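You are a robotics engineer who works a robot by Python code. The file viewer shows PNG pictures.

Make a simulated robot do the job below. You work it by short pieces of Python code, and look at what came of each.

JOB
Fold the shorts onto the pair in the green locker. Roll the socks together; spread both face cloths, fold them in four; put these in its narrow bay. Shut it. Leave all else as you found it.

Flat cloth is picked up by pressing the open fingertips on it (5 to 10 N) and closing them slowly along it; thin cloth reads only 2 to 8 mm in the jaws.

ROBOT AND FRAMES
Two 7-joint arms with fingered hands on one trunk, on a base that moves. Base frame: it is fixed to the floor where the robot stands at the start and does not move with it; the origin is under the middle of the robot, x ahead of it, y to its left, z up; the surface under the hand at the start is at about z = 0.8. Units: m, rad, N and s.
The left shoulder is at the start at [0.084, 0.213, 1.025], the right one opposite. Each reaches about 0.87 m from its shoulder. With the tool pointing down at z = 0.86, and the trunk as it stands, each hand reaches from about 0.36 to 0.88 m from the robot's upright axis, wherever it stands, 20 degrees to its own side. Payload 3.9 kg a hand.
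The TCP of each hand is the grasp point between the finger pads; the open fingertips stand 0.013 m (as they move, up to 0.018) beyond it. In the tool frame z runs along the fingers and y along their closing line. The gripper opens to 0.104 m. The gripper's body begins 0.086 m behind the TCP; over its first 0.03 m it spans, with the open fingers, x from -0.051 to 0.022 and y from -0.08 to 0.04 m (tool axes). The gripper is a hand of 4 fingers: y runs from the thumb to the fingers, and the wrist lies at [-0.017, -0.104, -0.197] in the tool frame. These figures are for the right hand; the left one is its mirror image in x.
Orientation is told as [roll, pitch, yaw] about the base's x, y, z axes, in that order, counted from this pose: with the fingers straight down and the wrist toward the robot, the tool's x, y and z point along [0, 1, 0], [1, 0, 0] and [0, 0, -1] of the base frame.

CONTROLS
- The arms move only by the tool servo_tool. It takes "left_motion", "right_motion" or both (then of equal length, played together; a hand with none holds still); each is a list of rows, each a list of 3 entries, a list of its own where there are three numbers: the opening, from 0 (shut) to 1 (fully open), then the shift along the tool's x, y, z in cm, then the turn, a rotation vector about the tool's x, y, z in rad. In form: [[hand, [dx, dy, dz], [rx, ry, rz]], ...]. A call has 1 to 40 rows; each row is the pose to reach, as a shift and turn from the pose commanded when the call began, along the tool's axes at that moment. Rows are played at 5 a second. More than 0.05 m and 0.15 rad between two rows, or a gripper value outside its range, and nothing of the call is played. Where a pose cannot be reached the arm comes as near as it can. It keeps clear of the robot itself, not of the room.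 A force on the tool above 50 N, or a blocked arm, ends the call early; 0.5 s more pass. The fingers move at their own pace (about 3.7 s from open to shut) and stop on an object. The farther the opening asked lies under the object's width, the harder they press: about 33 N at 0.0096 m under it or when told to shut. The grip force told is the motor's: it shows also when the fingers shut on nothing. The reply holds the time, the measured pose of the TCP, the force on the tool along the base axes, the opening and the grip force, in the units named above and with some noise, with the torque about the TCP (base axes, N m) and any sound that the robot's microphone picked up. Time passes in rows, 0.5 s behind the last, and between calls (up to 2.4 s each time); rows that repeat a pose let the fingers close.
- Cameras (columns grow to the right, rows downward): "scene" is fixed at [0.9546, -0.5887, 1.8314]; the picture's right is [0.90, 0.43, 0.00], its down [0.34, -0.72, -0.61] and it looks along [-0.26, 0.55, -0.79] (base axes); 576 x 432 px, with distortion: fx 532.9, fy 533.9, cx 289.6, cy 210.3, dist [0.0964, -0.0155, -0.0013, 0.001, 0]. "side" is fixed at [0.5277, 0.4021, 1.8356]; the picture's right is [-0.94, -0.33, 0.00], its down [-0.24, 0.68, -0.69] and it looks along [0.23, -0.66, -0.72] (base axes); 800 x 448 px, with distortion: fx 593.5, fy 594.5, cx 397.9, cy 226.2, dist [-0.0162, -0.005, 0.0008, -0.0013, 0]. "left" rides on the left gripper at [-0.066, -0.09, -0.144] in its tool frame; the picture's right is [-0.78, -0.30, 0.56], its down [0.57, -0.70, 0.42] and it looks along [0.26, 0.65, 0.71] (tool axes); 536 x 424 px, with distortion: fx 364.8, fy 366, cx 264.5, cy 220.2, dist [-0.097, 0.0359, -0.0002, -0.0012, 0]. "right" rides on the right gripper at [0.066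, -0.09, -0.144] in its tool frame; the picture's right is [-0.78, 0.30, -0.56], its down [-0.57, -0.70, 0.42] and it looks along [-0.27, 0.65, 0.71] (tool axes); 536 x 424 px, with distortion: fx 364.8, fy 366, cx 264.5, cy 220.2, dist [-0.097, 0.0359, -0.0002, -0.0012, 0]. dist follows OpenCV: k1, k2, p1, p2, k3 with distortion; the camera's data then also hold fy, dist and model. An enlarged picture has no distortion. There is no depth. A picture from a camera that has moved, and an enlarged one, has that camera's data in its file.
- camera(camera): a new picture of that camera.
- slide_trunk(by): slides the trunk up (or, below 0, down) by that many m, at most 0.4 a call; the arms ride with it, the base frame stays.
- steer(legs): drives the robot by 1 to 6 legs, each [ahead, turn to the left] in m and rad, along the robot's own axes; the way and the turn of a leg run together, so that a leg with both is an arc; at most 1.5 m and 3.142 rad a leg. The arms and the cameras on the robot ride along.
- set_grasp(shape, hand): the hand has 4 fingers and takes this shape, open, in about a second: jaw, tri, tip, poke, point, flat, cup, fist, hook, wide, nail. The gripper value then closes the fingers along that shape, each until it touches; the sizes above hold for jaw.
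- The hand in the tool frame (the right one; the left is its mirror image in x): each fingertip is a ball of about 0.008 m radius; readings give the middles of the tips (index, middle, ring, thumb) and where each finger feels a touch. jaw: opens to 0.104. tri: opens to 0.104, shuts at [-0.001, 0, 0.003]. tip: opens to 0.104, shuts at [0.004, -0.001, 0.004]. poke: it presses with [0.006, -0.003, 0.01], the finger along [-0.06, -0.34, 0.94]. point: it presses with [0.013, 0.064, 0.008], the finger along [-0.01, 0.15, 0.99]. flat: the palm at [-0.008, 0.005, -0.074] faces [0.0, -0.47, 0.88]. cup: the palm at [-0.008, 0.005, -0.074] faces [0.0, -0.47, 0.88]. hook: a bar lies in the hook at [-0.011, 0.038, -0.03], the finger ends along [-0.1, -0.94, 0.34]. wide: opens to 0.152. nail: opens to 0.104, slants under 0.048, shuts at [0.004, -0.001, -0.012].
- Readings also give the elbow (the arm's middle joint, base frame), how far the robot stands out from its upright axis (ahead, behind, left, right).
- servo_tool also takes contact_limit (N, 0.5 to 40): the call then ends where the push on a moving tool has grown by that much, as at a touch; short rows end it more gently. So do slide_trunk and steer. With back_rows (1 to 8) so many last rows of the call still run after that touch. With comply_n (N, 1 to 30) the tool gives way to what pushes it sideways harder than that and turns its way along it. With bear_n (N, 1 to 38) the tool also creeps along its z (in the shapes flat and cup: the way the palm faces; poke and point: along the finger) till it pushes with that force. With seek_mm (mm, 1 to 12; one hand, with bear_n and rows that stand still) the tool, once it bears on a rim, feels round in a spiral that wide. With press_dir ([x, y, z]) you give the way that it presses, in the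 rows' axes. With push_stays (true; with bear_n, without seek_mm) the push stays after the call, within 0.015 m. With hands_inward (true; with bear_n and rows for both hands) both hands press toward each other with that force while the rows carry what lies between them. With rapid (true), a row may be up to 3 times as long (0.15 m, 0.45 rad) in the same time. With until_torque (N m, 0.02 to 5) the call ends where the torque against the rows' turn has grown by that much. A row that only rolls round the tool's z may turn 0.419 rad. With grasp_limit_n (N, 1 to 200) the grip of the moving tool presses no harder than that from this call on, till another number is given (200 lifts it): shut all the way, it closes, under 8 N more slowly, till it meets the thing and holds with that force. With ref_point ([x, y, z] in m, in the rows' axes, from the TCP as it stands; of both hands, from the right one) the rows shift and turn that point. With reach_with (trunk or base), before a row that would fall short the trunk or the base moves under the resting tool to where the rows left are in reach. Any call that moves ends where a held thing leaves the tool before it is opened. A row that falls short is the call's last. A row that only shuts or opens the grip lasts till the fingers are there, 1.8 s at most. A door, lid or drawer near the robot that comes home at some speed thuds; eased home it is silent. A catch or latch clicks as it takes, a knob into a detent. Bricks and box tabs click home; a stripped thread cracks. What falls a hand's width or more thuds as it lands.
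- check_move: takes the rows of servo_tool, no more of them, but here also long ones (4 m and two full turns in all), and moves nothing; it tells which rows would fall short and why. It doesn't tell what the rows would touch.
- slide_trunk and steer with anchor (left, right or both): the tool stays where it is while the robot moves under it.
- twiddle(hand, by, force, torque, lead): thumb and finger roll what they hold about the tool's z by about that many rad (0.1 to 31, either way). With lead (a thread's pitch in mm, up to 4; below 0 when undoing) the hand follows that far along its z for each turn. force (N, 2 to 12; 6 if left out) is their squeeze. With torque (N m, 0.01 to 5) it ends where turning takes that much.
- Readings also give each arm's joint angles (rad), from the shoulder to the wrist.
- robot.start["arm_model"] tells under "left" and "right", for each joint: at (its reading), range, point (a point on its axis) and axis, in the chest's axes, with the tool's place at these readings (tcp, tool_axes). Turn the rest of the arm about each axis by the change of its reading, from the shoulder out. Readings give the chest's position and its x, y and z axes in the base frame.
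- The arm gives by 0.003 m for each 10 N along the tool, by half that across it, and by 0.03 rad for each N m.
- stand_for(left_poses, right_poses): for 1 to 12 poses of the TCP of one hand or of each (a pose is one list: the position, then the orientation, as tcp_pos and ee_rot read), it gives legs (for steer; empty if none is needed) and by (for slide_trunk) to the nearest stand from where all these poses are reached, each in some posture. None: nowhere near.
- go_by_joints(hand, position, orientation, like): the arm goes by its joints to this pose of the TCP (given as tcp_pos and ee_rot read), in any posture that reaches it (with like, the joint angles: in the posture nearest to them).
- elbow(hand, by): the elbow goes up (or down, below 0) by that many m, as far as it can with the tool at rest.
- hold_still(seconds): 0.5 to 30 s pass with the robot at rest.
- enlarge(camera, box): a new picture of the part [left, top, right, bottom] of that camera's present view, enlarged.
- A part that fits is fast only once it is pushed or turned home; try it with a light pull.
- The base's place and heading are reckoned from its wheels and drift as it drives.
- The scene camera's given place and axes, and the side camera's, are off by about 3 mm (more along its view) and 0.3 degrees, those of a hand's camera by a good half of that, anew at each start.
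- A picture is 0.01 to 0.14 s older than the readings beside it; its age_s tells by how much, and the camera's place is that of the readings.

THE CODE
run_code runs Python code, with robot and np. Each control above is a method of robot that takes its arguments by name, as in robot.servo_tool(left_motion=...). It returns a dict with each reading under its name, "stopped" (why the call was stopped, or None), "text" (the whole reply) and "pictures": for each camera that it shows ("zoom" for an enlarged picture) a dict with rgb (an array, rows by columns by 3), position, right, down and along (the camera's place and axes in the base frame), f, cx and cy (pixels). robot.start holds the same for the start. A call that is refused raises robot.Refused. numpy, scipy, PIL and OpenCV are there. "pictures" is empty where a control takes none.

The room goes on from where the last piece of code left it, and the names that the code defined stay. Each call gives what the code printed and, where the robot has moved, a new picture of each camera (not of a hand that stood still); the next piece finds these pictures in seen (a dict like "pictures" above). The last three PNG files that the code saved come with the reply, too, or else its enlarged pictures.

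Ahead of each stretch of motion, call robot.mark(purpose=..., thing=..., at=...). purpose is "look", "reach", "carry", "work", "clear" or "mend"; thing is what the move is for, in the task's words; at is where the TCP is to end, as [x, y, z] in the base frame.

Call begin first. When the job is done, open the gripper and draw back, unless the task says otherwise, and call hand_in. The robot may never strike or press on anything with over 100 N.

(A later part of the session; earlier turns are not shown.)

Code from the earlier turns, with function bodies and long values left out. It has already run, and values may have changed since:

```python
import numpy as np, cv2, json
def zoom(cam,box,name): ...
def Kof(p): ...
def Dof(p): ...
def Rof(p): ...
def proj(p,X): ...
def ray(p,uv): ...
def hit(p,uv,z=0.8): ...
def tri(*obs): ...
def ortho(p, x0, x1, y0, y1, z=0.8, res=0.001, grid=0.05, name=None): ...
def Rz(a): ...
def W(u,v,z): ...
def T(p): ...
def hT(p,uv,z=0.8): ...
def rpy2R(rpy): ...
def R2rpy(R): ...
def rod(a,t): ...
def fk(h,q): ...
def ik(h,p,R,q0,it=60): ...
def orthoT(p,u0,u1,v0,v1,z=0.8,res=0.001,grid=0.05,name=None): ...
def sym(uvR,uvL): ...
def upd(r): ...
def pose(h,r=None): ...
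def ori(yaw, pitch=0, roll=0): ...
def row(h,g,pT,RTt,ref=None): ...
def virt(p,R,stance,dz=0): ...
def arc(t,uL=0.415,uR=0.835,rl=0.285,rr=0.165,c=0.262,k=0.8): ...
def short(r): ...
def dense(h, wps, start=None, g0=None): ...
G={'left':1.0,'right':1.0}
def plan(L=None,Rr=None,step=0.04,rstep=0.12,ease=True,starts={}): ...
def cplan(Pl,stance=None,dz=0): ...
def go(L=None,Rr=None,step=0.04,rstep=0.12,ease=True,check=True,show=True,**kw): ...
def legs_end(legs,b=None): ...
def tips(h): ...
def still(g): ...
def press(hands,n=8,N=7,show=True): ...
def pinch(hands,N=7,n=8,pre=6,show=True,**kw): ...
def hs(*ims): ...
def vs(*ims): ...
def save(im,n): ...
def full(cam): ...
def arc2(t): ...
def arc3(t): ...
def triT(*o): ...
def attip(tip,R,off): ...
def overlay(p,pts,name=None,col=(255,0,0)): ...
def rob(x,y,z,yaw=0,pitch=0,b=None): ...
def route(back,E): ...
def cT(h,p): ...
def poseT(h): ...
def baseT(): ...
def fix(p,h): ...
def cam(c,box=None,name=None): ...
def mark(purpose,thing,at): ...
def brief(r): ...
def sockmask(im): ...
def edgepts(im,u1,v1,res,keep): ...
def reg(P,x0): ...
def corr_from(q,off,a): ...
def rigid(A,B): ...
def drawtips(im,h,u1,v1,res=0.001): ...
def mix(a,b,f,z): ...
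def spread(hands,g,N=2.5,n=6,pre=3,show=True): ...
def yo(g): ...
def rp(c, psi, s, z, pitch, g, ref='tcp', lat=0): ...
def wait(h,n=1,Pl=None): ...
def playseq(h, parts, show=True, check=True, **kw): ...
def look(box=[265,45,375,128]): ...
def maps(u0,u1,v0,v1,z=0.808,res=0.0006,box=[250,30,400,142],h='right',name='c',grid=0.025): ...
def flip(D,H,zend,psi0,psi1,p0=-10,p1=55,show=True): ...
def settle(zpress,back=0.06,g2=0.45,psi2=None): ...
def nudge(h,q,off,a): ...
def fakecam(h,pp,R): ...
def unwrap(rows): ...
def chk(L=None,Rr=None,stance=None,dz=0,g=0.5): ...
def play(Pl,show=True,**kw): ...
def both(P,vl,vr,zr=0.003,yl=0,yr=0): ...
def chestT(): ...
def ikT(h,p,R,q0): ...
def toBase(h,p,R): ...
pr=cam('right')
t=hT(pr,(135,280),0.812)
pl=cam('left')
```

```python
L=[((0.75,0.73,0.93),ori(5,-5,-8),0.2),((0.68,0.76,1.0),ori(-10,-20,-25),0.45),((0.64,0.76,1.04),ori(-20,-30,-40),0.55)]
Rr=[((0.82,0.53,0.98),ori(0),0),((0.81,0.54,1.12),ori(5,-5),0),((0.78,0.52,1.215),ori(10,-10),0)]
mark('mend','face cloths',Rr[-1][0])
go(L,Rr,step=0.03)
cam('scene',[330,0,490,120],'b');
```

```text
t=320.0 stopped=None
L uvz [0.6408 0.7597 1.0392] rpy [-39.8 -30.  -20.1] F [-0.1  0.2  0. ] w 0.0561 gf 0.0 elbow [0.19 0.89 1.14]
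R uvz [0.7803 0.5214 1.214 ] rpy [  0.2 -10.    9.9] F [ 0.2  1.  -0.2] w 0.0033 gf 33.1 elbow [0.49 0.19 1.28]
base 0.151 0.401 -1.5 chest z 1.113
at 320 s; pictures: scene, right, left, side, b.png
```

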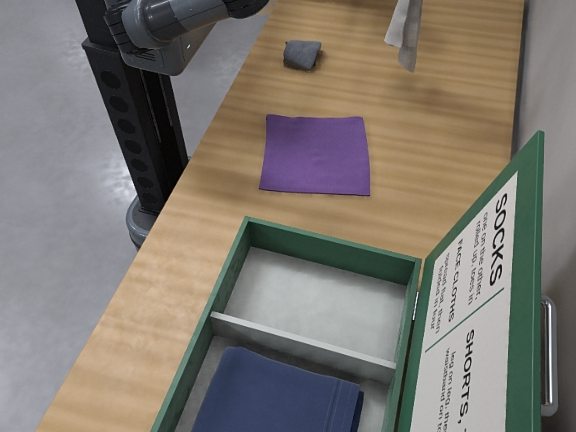

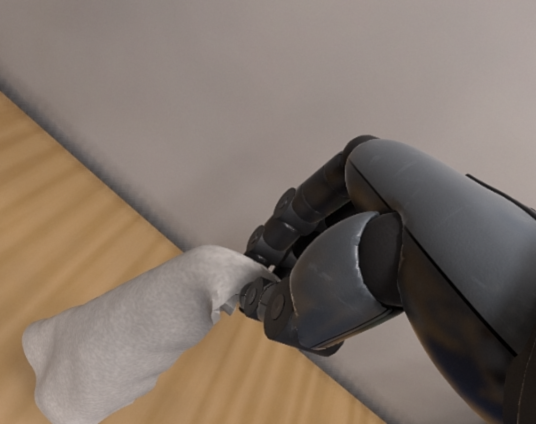

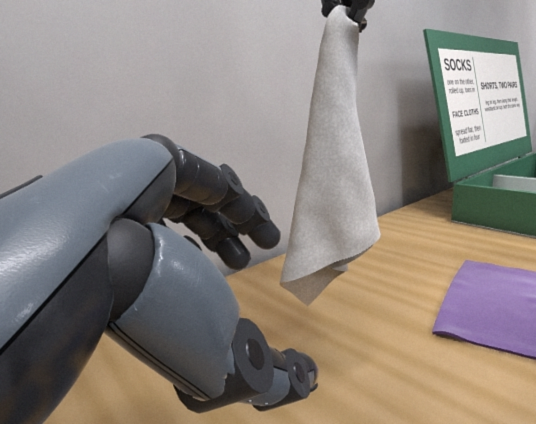

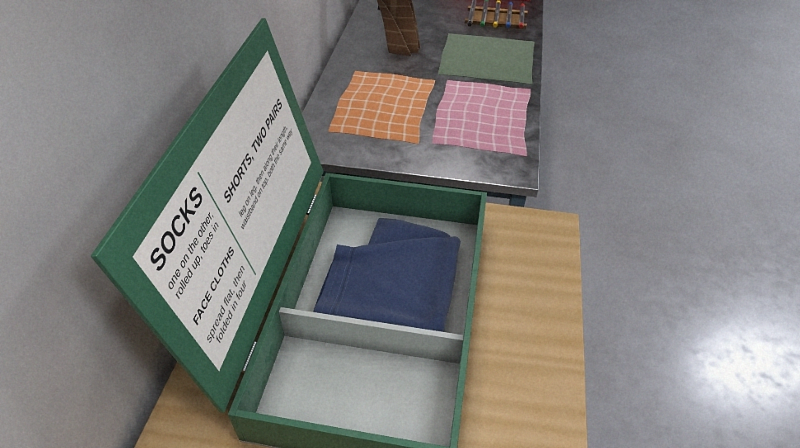

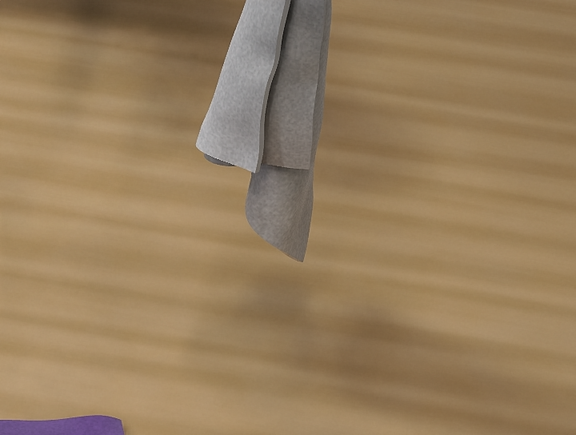

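```python
Rr=[((0.80,0.52,1.215),ori(55,-5),0),((0.82,0.525,1.19),ori(95,0),0),((0.815,0.53,1.14),ori(97,0),0),((0.755,0.53,1.07),ori(97,0),0),((0.66,0.52,0.975),ori(95,0),0),((0.57,0.505,0.895),ori(92,0),0)]
L=[((0.645,0.77,1.04),ori(-22,-25,-33),0.5),((0.655,0.78,1.035),ori(-25,-20,-26),0.45),((0.67,0.78,1.03),ori(-28,-15,-20),0.4),((0.69,0.77,1.02),ori(-32,-10,-13),0.35),((0.72,0.75,1.0),ori(-36,-5,-6),0.3),((0.75,0.72,0.98),ori(-40,0,0),0.3)]
mark('mend','face cloths',Rr[-1][0])
go(L,Rr,step=0.03,rstep=0.13)
cam('scene',[300,20,450,132],'b');
```

```text
Traceback (most recent call last):
  File "code103", line 5, in <module>
    go(L,Rr,step=0.03,rstep=0.13)
    ~~^^^^^^^^^^^^^^^^^^^^^^^^^^^
  File "code10", line 58, in go
    if c: raise RuntimeError('not played: '+c)
          ^^^^^^^^^^^^^^^^^^^^^^^^^^^^^^^^^^^^
RuntimeError: not played: R:row 9, 10, 11, 12, 13, 14, 15 (row 9: the arm is stretched; short by 0.005 m and 0.105 rad; another posture of
at 320 s; pictures: scene, side
```

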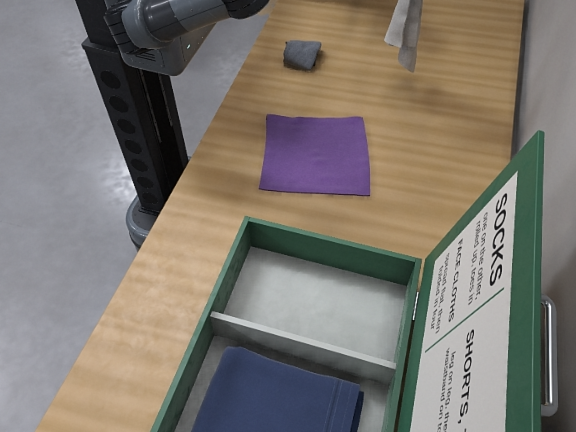

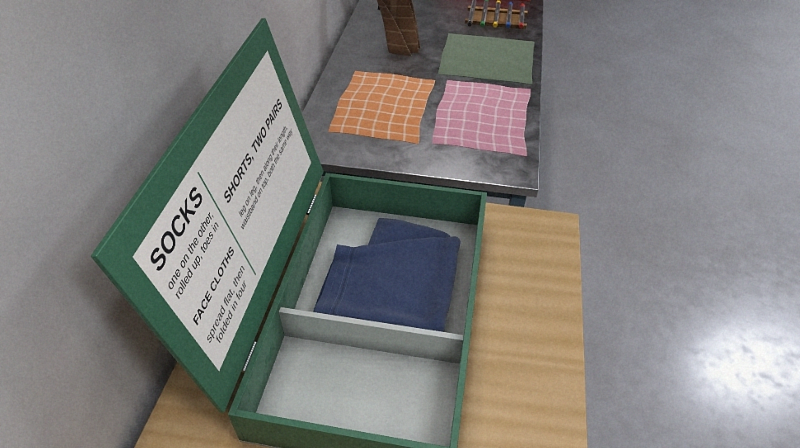

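```python
for u0,pt in((0.81,-20),(0.79,-20),(0.78,-25),(0.76,-25)):
    Rr=[((u0-0.01,0.52,1.215),ori(55,pt*0.8),0),((u0,0.525,1.19),ori(95,pt),0),((u0-0.005,0.53,1.145),ori(97,pt),0),((u0-0.06,0.53,1.075),ori(97,pt*0.7),0),((u0-0.15,0.52,0.98),ori(95,pt*0.3),0),((0.55,0.50,0.895),ori(92,0),0)]
    Pl=plan(L,Rr,step=0.03,rstep=0.13);c=cplan(Pl);print(u0,pt,c)
    if not c:break
if not c:
    mark('mend','face cloths',Rr[-1][0]);play(Pl)
    cam('scene',[300,20,450,132],'b');
```

```text
0.81 -20 R:row 12, 13, 14 (row 12: the arm is stretched; short by 0.007 m and 0.105 rad; another posture of the arm reach
0.79 -20 
t=328.4 stopped=None
L uvz [0.7493 0.7204 0.9797] rpy [ -0.3  -0.1 -39.7] F [ 0.4 -0.1  0.1] w 0.0318 gf 0.1 elbow [0.34 0.86 1.25]
R uvz [0.5502 0.4978 0.8951] rpy [ 0.3  0.2 92.2] F [0.5 0.2 0. ] w 0.0027 gf 32.8 elbow [0.46 0.08 0.99]
base 0.151 0.401 -1.5 chest z 1.113
at 328 s; pictures: scene, right, left, side, b.png
```

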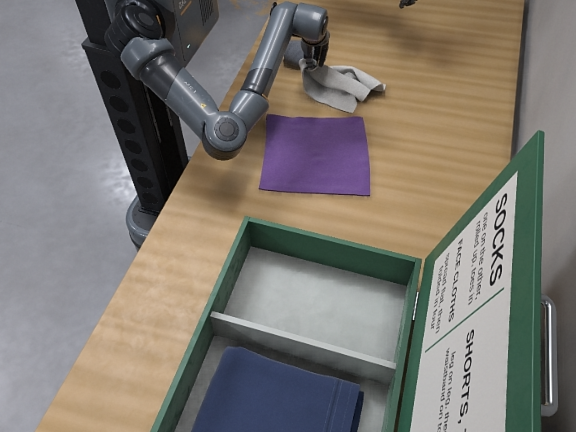

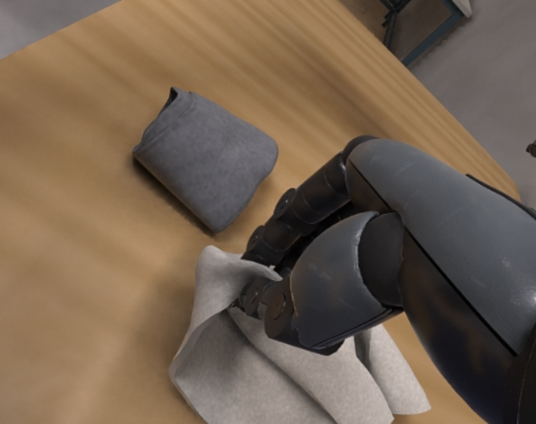

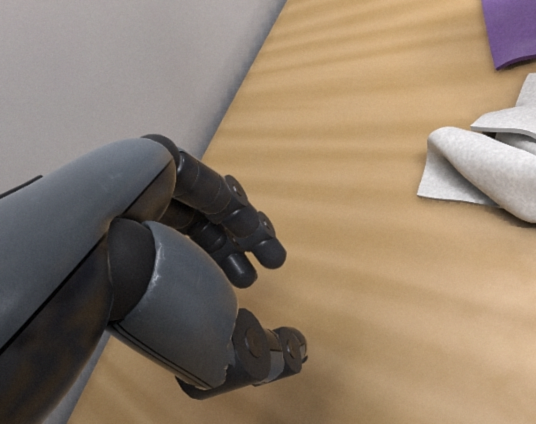

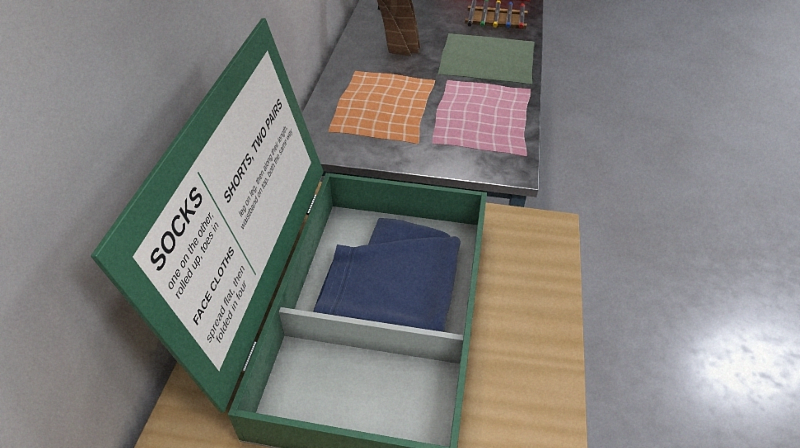

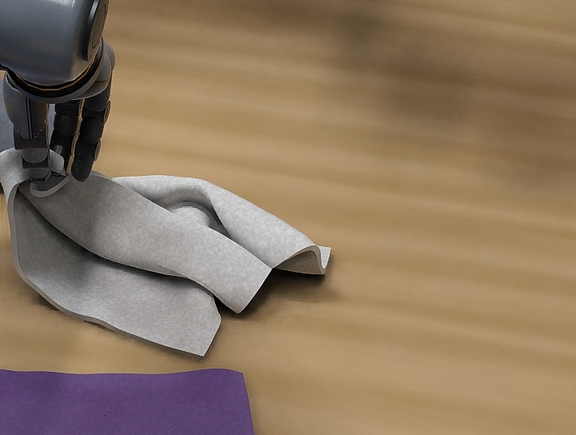

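```python
sz=cam('scene',[305,55,395,123],'b')
save(hs(orthoT(sz,0.55,0.85,0.35,0.65,z=0.805,res=0.0005,grid=0.025),orthoT(cam('left'),0.55,0.85,0.35,0.65,z=0.805,res=0.0005,grid=0.025)),'a')
```

```text
at 328 s; pictures: b.png, a.png
```

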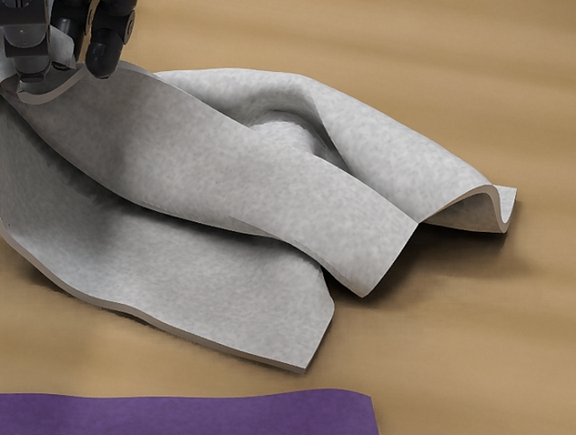

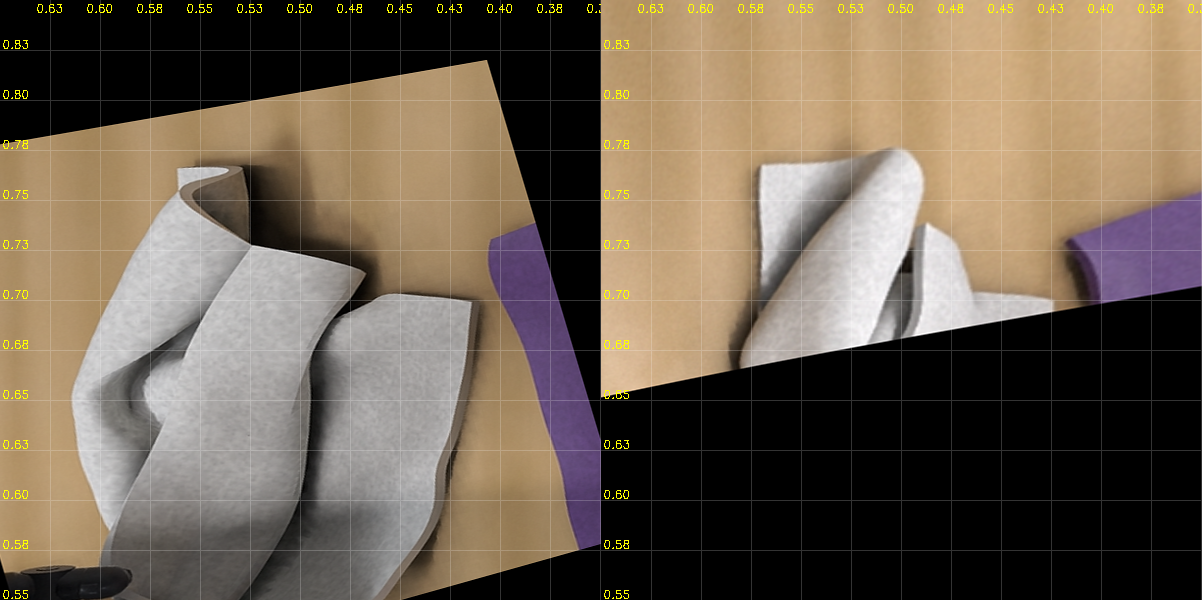

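```python
for yaw in(-92,-100,-110,-120):
    L=[((0.74,0.6,0.96),ori((yaw-40)/2-15),0.28),((0.70,0.49,0.91),ori(yaw),0.27),((0.68,0.456,0.865),ori(yaw),0.27)]
    c=cplan(plan(L+[((0.68,0.455,0.808),ori(yaw),0.27)],None));print(yaw,c)
    if not c:break
if not c:
    mark('reach','face cloths',(0.68,0.455,0.812))
    go(L,step=0.035,rstep=0.13)
    cam('left',[170,170,450,424],'a')
    save(drawtips(orthoT(cam('left'),0.55,0.8,0.35,0.6,z=0.805,res=0.0005,grid=0.025),'left',0.8,0.6,0.0005),'b')
```

```text
-92 
t=331.5 stopped=None
L uvz [0.6785 0.4568 0.8642] rpy [ -0.1   0.2 -92.3] F [0.3 0.2 0.4] w 0.0285 gf 0.1 elbow [0.48 0.77 1.23]
R uvz [0.5509 0.4977 0.8958] rpy [-0.1  0.1 92.3] F [-0.   0.5  0. ] w 0.0027 gf 32.8 elbow [0.46 0.08 0.99]
base 0.151 0.401 -1.5 chest z 1.113
at 331 s; pictures: scene, left, side, a.png, b.png
```

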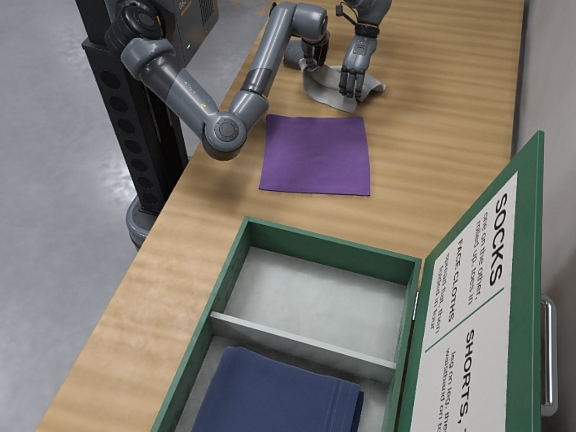

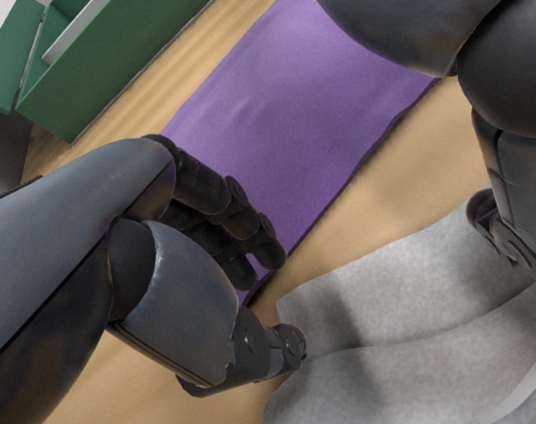

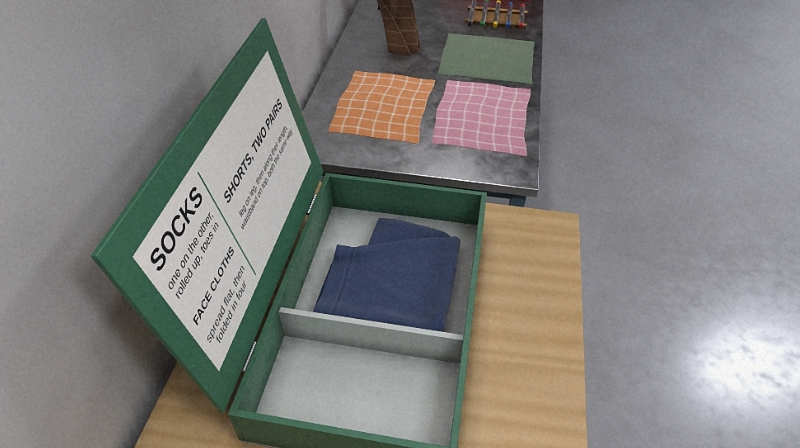

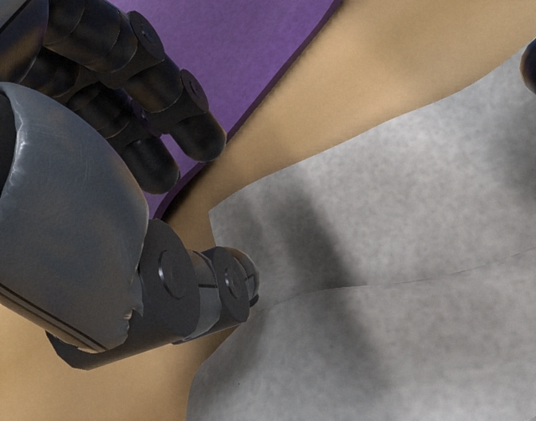

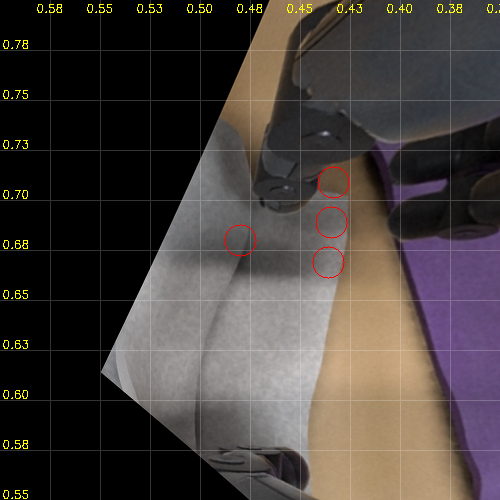

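```python
go([((0.68,0.448,0.84),ori(-94),0.27),((0.68,0.448,0.819),ori(-94),0.27)],step=0.02,show=False)
mark('work','face cloths',(0.68,0.448,0.812))
pinch(['left'],N=6,pre=5,n=6)
go([((0.682,0.45,0.84),ori(-94),0),((0.70,0.47,0.90),ori(-92),0)],step=0.02)
cam('scene',[300,20,450,132],'b');
```

```text
t=336.6 stopped=None
L uvz [0.68   0.4471 0.8123] rpy [  0.   -0.1 -94.1] F [-0.5 -0.   7.2] w 0.0030 gf 33.2 elbow [0.5  0.75 1.2 ]
R uvz [0.5498 0.4977 0.8962] rpy [-0.2  0.1 92.3] F [0.2 0.4 0.4] w 0.0027 gf 33.0 elbow [0.46 0.08 0.99]
base 0.151 0.401 -1.5 chest z 1.112
t=337.6 stopped=stopped in row 4 (left hand): the held thing left the tool; the commanded pose is now the measured one
L uvz [0.6852 0.4546 0.856 ] rpy [  0.    0.  -93.6] F [ 0.7  0.4 -0.1] w 0.0006 gf 30.9 elbow [0.48 0.76 1.23]
R uvz [0.5504 0.4977 0.896 ] rpy [-0.1  0.1 92.3] F [0.4 0.5 0.4] w 0.0027 gf 33.3 elbow [0.46 0.08 0.99]
base 0.151 0.401 -1.5 chest z 1.113
stopped in row 4 (left hand): the held thing left the tool; the commanded pose is now the measured one
at 338 s; pictures: scene, left, side, b.png
```

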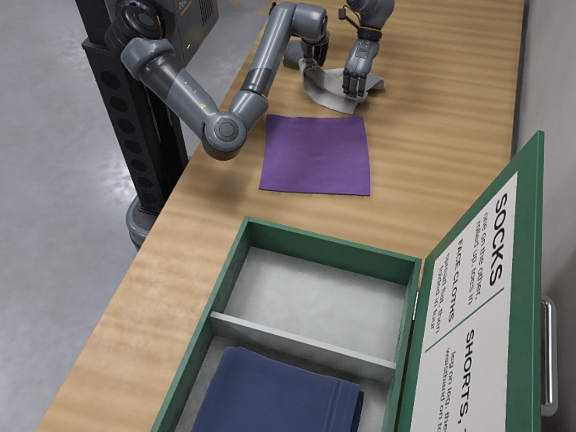

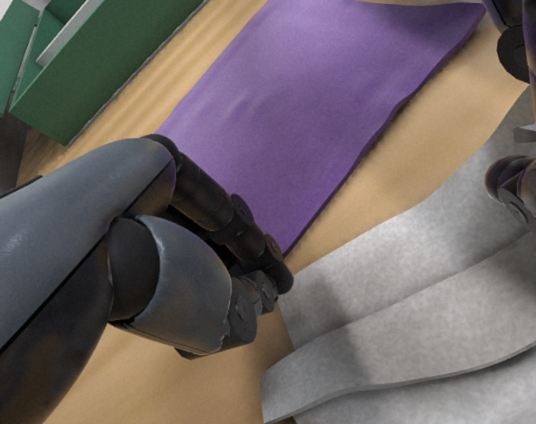

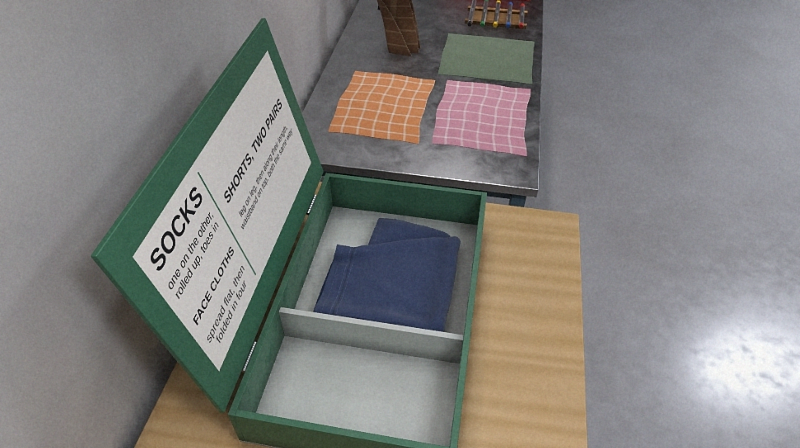

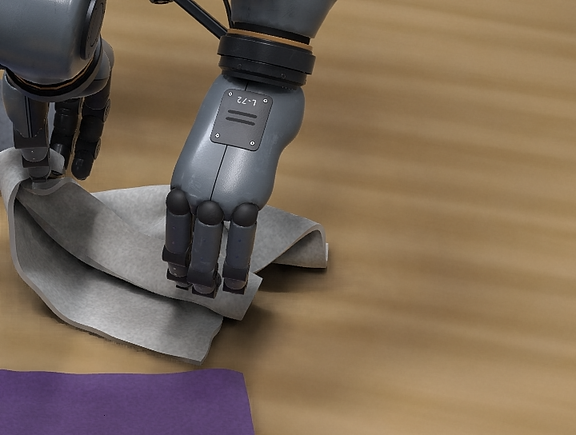

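```python
sz=cam('scene',[305,55,395,123],'b')
save(hs(orthoT(sz,0.55,0.8,0.35,0.6,z=0.805,res=0.0005,grid=0.025),drawtips(orthoT(cam('left'),0.55,0.8,0.35,0.6,z=0.805,res=0.0005,grid=0.025),'left',0.8,0.6,0.0005)),'a')
```

```text
at 338 s; pictures: b.png, a.png
```

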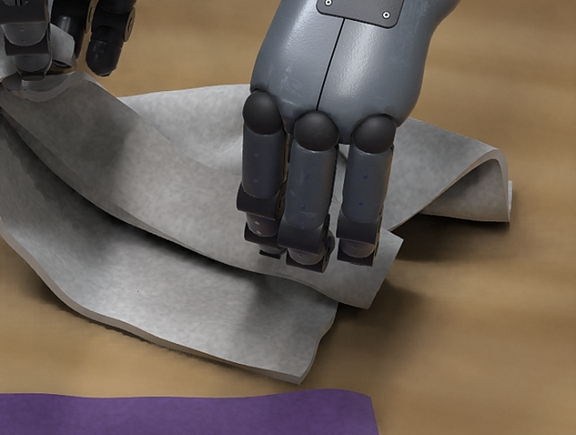

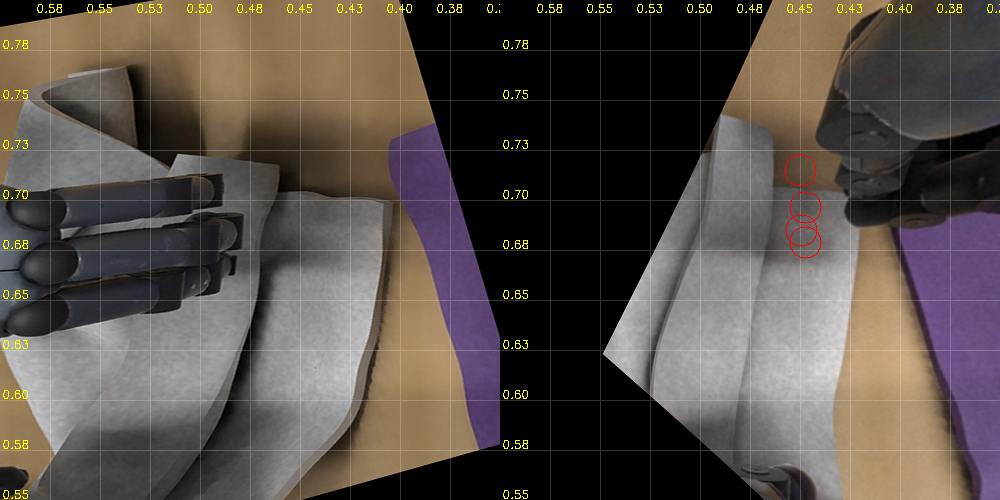

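```python
print(poseT('left'),poseT('right'),baseT(),G)
```

```text
(array([0.6852, 0.4546, 0.856 ]), array([[ 0.998 , -0.0627,  0.    ],
       [-0.0627, -0.998 ,  0.    ],
       [ 0.    ,  0.    , -1.    ]])) (array([0.5504, 0.4977, 0.896 ]), array([[-0.9992, -0.0405,  0.0021],
       [-0.0405,  0.9992, -0.0019],
       [-0.002 , -0.002 , -1.    ]])) [ 0.1506  0.4008 -0.0261] {'left': 0.0, 'right': 0.0}
at 338 s; pictures: none, as the robot has not moved
```

```python
sc=cam('scene',None,'a');sd=cam('side',None,'b');pl=cam('left',None,'c')
```

```text
at 338 s; pictures: a.png, b.png, c.png
```

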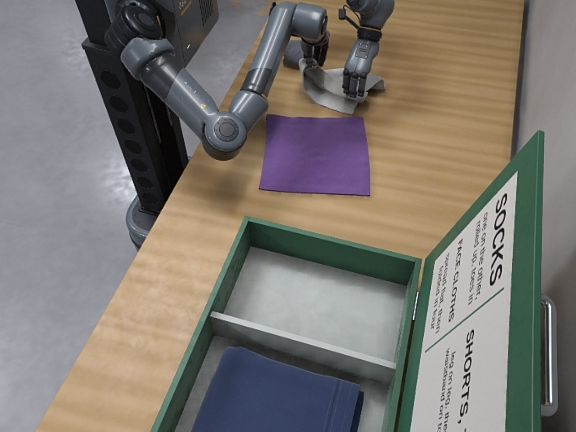

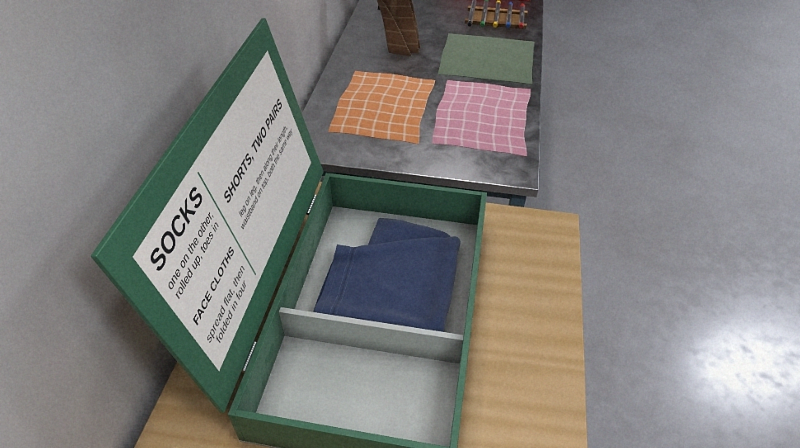

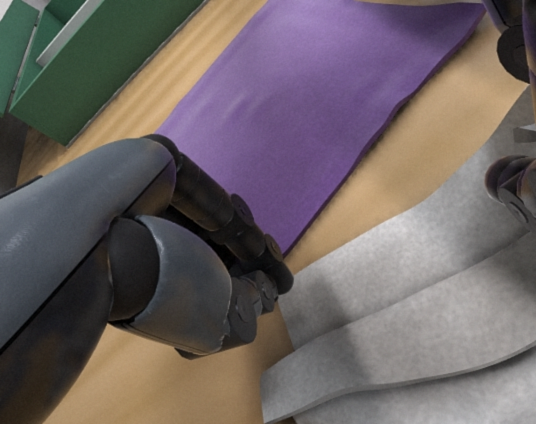

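```python
sz=cam('scene',[270,20,410,125],'a');pr=cam('right',None,'b');pl=cam('left')
a=orthoT(sz,0.45,0.85,0.33,0.73,z=0.805,res=0.0008,grid=0.05);b=drawtips(orthoT(pl,0.45,0.85,0.33,0.73,z=0.805,res=0.0008,grid=0.05),'left',0.85,0.73,0.0008)
save(hs(a,b),'c')
```

```text
at 338 s; pictures: a.png, b.png, c.png
```

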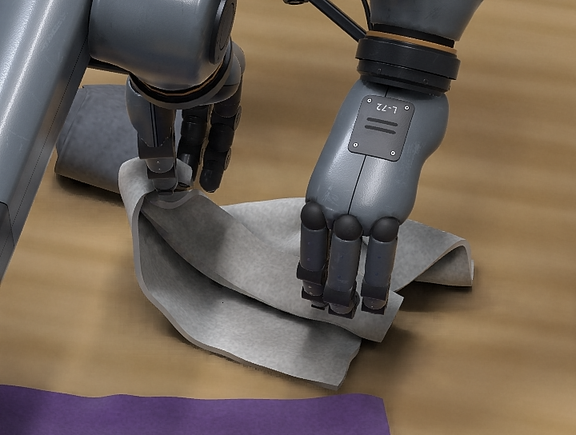

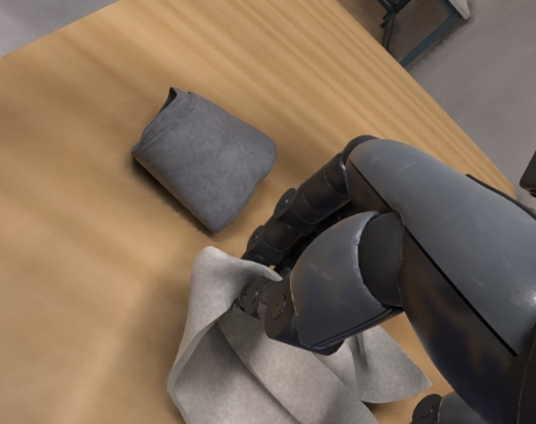

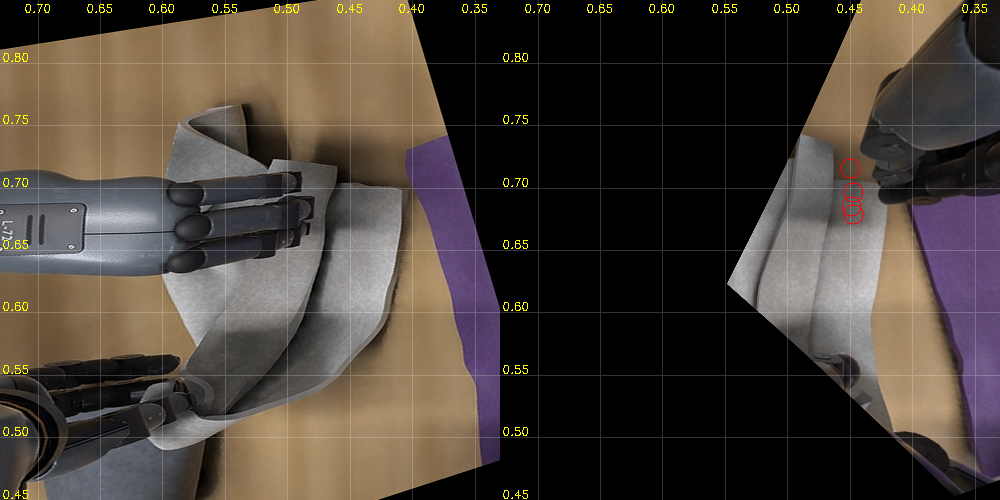

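```python
mark('mend','white face cloth, second corner',[0.672,0.464,0.82])
r=playseq('left',[([(np.array([0.674,0.437,0.822]),ori(-90,0),0.2)],0.012,0.05,5),([(np.array([0.672,0.464,0.820]),ori(-90,0),0.47)],0.006,0.05,6)])
print(np.round(tips('left'),3))
sz=cam('scene',[290,50,400,132],'a');pl=cam('left',[130,190,400,424],'b')
```

```text
t=340.3 stopped=None
L uvz [0.672  0.4644 0.8201] rpy [ -0.3   0.  -90. ] F [ 0.8 -0.1 -0.2] w 0.0477 gf 0.0 elbow [0.48 0.77 1.22]
R uvz [0.5505 0.4977 0.8956] rpy [-0.1  0.1 92.2] F [0.5 0.6 0.5] w 0.0027 gf 32.9 elbow [0.46 0.07 0.99]
base 0.151 0.401 -1.5 chest z 1.114
[[0.662 0.433 0.816]
 [0.683 0.433 0.816]
 [0.704 0.433 0.819]
 [0.672 0.497 0.817]]
at 340 s; pictures: scene, left, side, a.png, b.png
```

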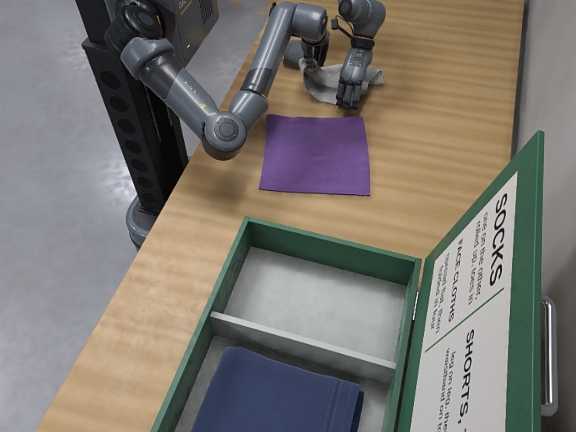

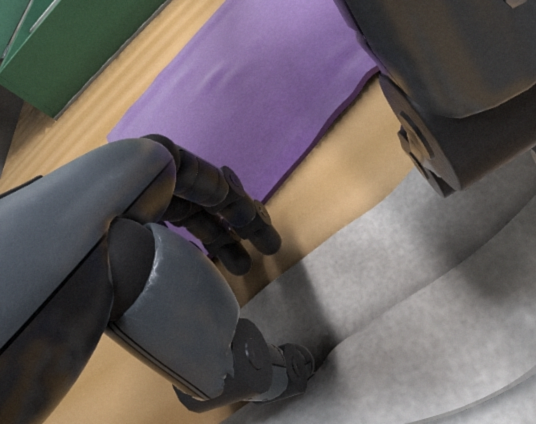

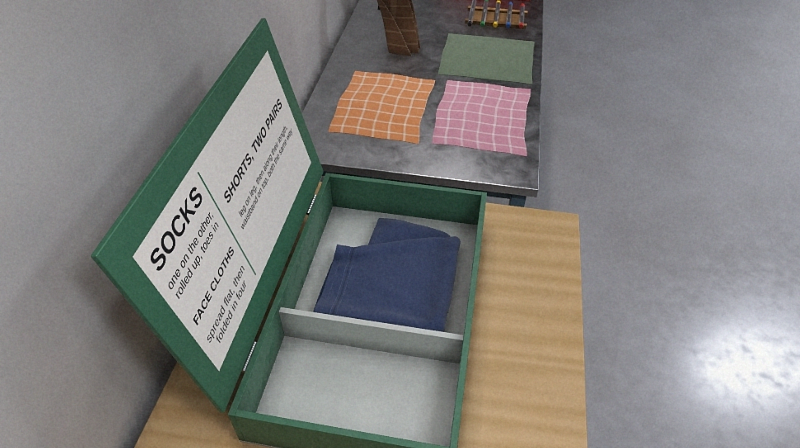

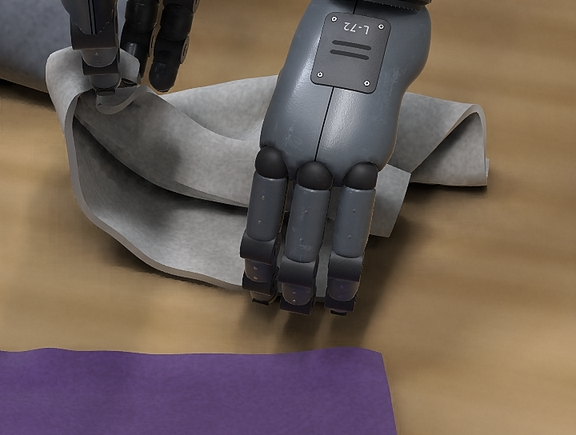

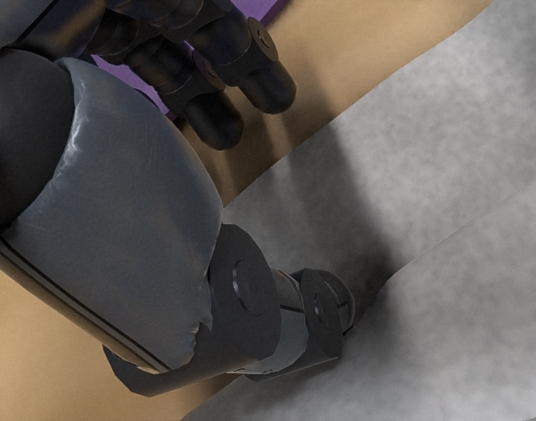

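```python
sz=cam('scene',[290,50,400,132]);pl=cam('left')
a=orthoT(sz,0.55,0.80,0.35,0.62,z=0.805,res=0.0005,grid=0.025);b=drawtips(orthoT(pl,0.55,0.80,0.35,0.62,z=0.805,res=0.0005,grid=0.025),'left',0.80,0.62,0.0005)
save(hs(a,b),'c')
```

```text
at 340 s; pictures: c.png
```

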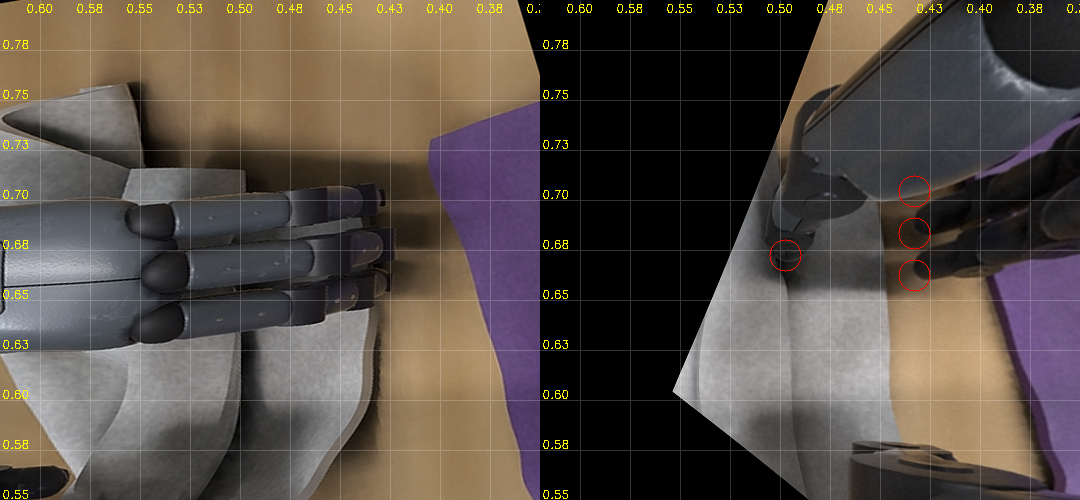

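```python
go(L=[(np.array([0.672,0.465,0.816]),ori(-90,3.5),0.45)],show=False)
r=press(['left'],n=5,N=6)
print(r['text'][:1500])
```

```text
t=342.3 stopped=None
L uvz [0.6723 0.4643 0.8134] rpy [  0.4   3.  -90. ] F [0.2 0.8 7. ] w 0.0468 gf 0.1 elbow [0.49 0.76 1.23]
R uvz [0.55   0.4976 0.8958] rpy [-0.2  0.1 92.2] F [0.3 0.3 0.1] w 0.0027 gf 33.7 elbow [0.46 0.07 0.99]
base 0.151 0.401 -1.5 chest z 1.114
left_touch: [[-0.014, 0.0318, 0.0121], -, -, -]
time: 342.3
left_tcp_pos: [0.5687, 0.5562, 0.8134]
left_ee_rot: [0.007, 0.052, -1.384]
left_wrist_force: [0.1, 0.8, 7.0]
left_mean force: [0.22, 0.26, 3.99]
left_moment: [-0.27, 0.15, -0.06]
left_width: 0.0468
left_gripper_force: 0.1
left_shape: jaw
left_fingertips: [[-0.0098, 0.0305, 0.0034], [0.011, 0.0307, 0.0037], [0.0326, 0.0311, 0.0001], [-0.0006, -0.0321, 0.0021]]
left_touch: [[-0.014, 0.0318, 0.0121], -, -, -]
left_joint angles: [1.792, 1.018, -2.004, 1.885, 2.365, -0.517, -0.932]
left_elbow: [0.3333, 0.8081, 1.2262]
right_tcp_pos: [0.4511, 0.563, 0.8958]
right_ee_rot: [-0.003, 0.002, 1.803]
right_wrist_force: [0.3, 0.3, 0.1]
right_mean force: [0.25, 0.35, 0.19]
right_moment: [-0.05, 0.02, 0.03]
right_width: 0.0027
right_gripper_force: 33.7
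right_shape: jaw
right_fingertips: [[0.0085, 0.0111, 0.0039], [-0.0108, 0.0113, 0.0045], [-0.0305, 0.0038, 0.0], [-0.0001, -0.0028, 0.0005]]
right_joint angles: [0.925, 0.576, -0.93, 2.152, 1.258, -1.281, -0.091]
right_elbow: [0.449, 0.1312, 0.988]
left joints allow a turn about the tool's z of: [2.269, -0.349]
trunk travel left (down, up): [-0.566, 0.374]
robot x, y, heading: [0.0728, 0.394, 0.164]
stands out: [0.58, 0.24, 0.44, 0.39]
chest position: [0.0753, 0.3934, 1.1137]
chest axes: [[0.9863, 0.1651, 0.0005], [-0.1651, 0.9863, 0.0001], [-0.0005, -0.0001, 1.0]]
at 342 s; pictures: scene, left, side
```

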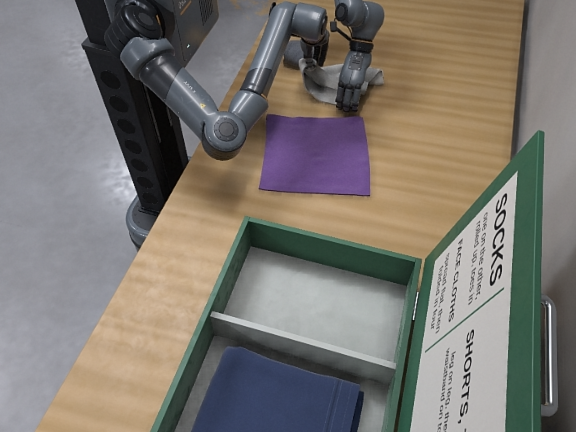

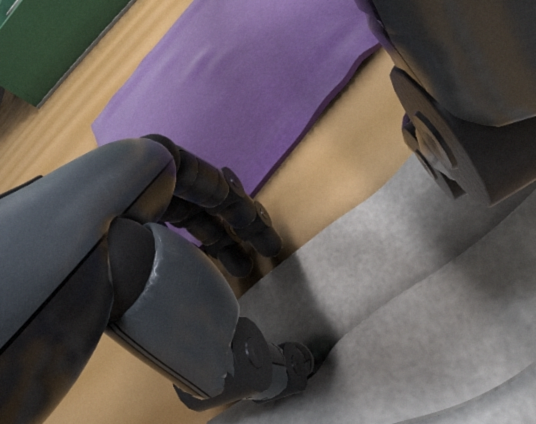

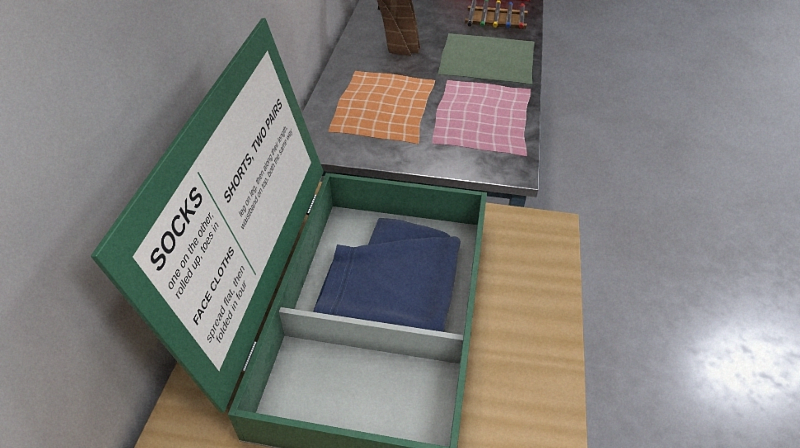

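```python
mark('reach','white face cloth, second corner',[0.672,0.464,0.813])
g0=G['left'];rows=[]
for i in range(3): rows.append([g0,[0,0,0],[np.radians(-2.2),0,0]])
n=8
for i in range(n):
    g=g0*(1-(i+1)/n);s=2*yo(g)
    pit=np.degrees(0.0014/s)
    rows.append([g,[0,0,0],[np.radians(pit-3.5),0,0]])
rows+= [rows[-1]]*2
r=upd(robot.servo_tool(left_motion=rows,bear_n=7));G['left']=0.0;brief(r)
print([l for l in r['text'].split('\n') if 'left_touch' in l or 'left_fingertips' in l])
sz=cam('scene',[290,50,400,132],'a');pl=cam('left',[130,190,400,424],'b')
```

```text
t=345.2 stopped=None
L uvz [0.6726 0.4643 0.8123] rpy [  0.3   4.8 -89.9] F [ 0.7 -0.4  7.6] w 0.0111 gf 32.4 elbow [0.49 0.75 1.23]
R uvz [0.55   0.4977 0.8958] rpy [-0.2  0.1 92.3] F [0.2 0.1 0.3] w 0.0027 gf 32.8 elbow [0.46 0.07 0.99]
base 0.151 0.401 -1.5 chest z 1.114
left_touch: [[-0.0117, 0.0139, 0.0121], -, -, -]
['left_fingertips: [[-0.0077, 0.0138, 0.0026], [0.0112, 0.014, 0.0041], [0.0297, 0.0081, -0.0002], [-0.0022, -0.003, -0.0014]]', 'left_touch: [[-0.0117, 0.0139, 0.0121], -, -, -]']
at 345 s; pictures: scene, left, side, a.png, b.png
```

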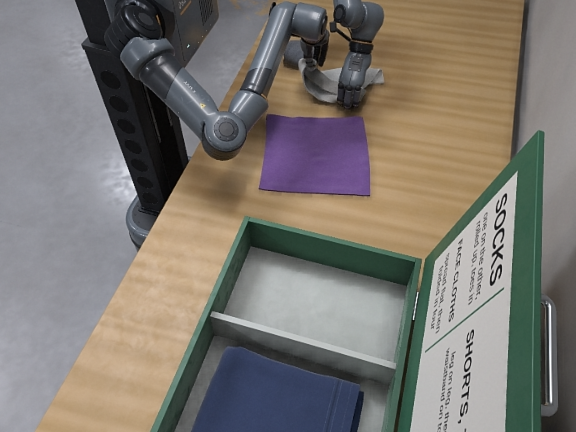

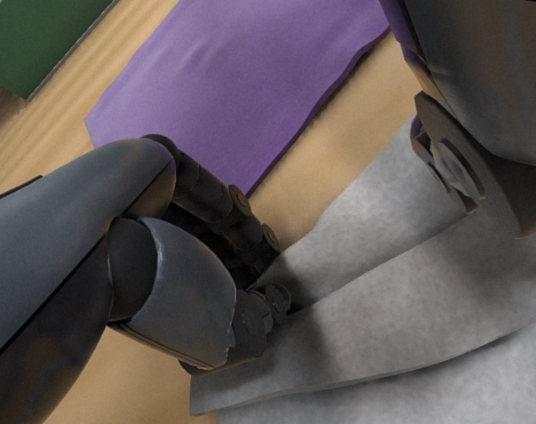

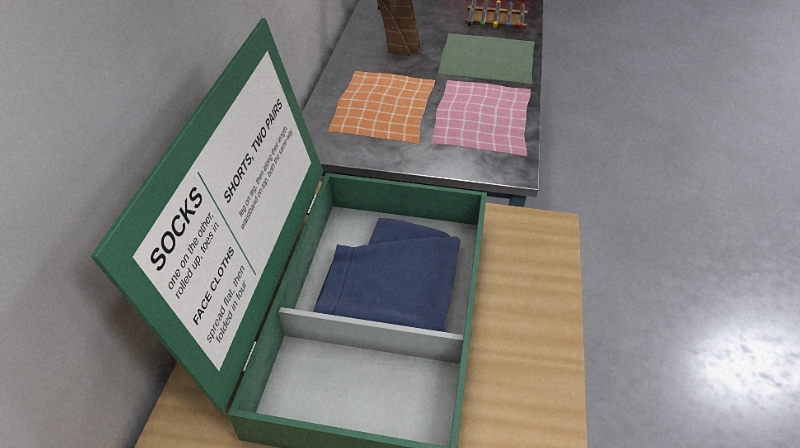

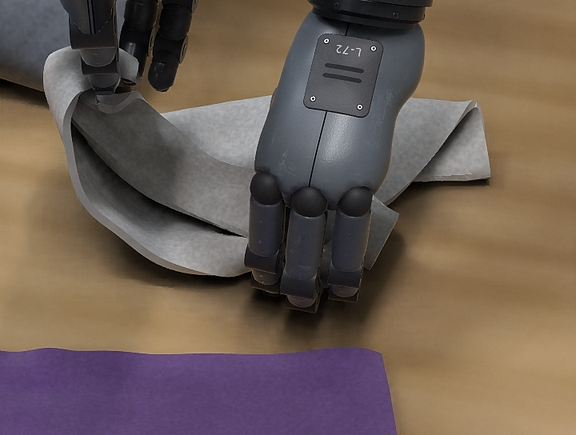

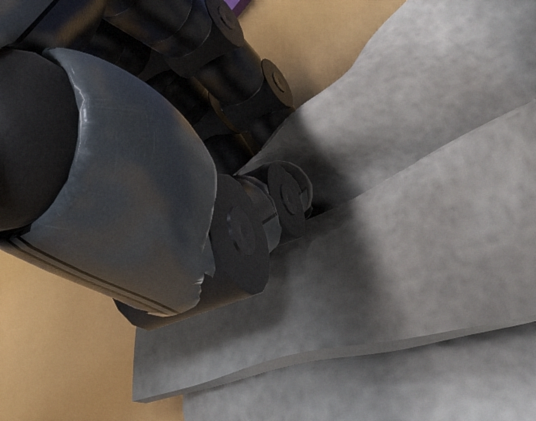

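```python
mark('work','white face cloth, spread it',[0.72,0.49,0.90])
go(L=[(np.array([0.676,0.468,0.835]),ori(-90,3),0),(np.array([0.715,0.49,0.90]),ori(-90,0),0)],step=0.015)
sz=cam('scene',[270,10,410,115],'a');pl=cam('left',[130,190,400,424],'b')
```

```text
t=347.5 stopped=None
L uvz [0.7148 0.4904 0.8967] rpy [  0.    0.2 -89.9] F [ 0.2  0.3 -0.3] w 0.0081 gf 33.1 elbow [0.47 0.78 1.23]
R uvz [0.5506 0.4976 0.8957] rpy [-0.1  0.1 92.2] F [0.  0.3 0.3] w 0.0027 gf 33.2 elbow [0.46 0.07 0.99]
base 0.151 0.401 -1.5 chest z 1.114
at 348 s; pictures: scene, left, side, a.png, b.png
```

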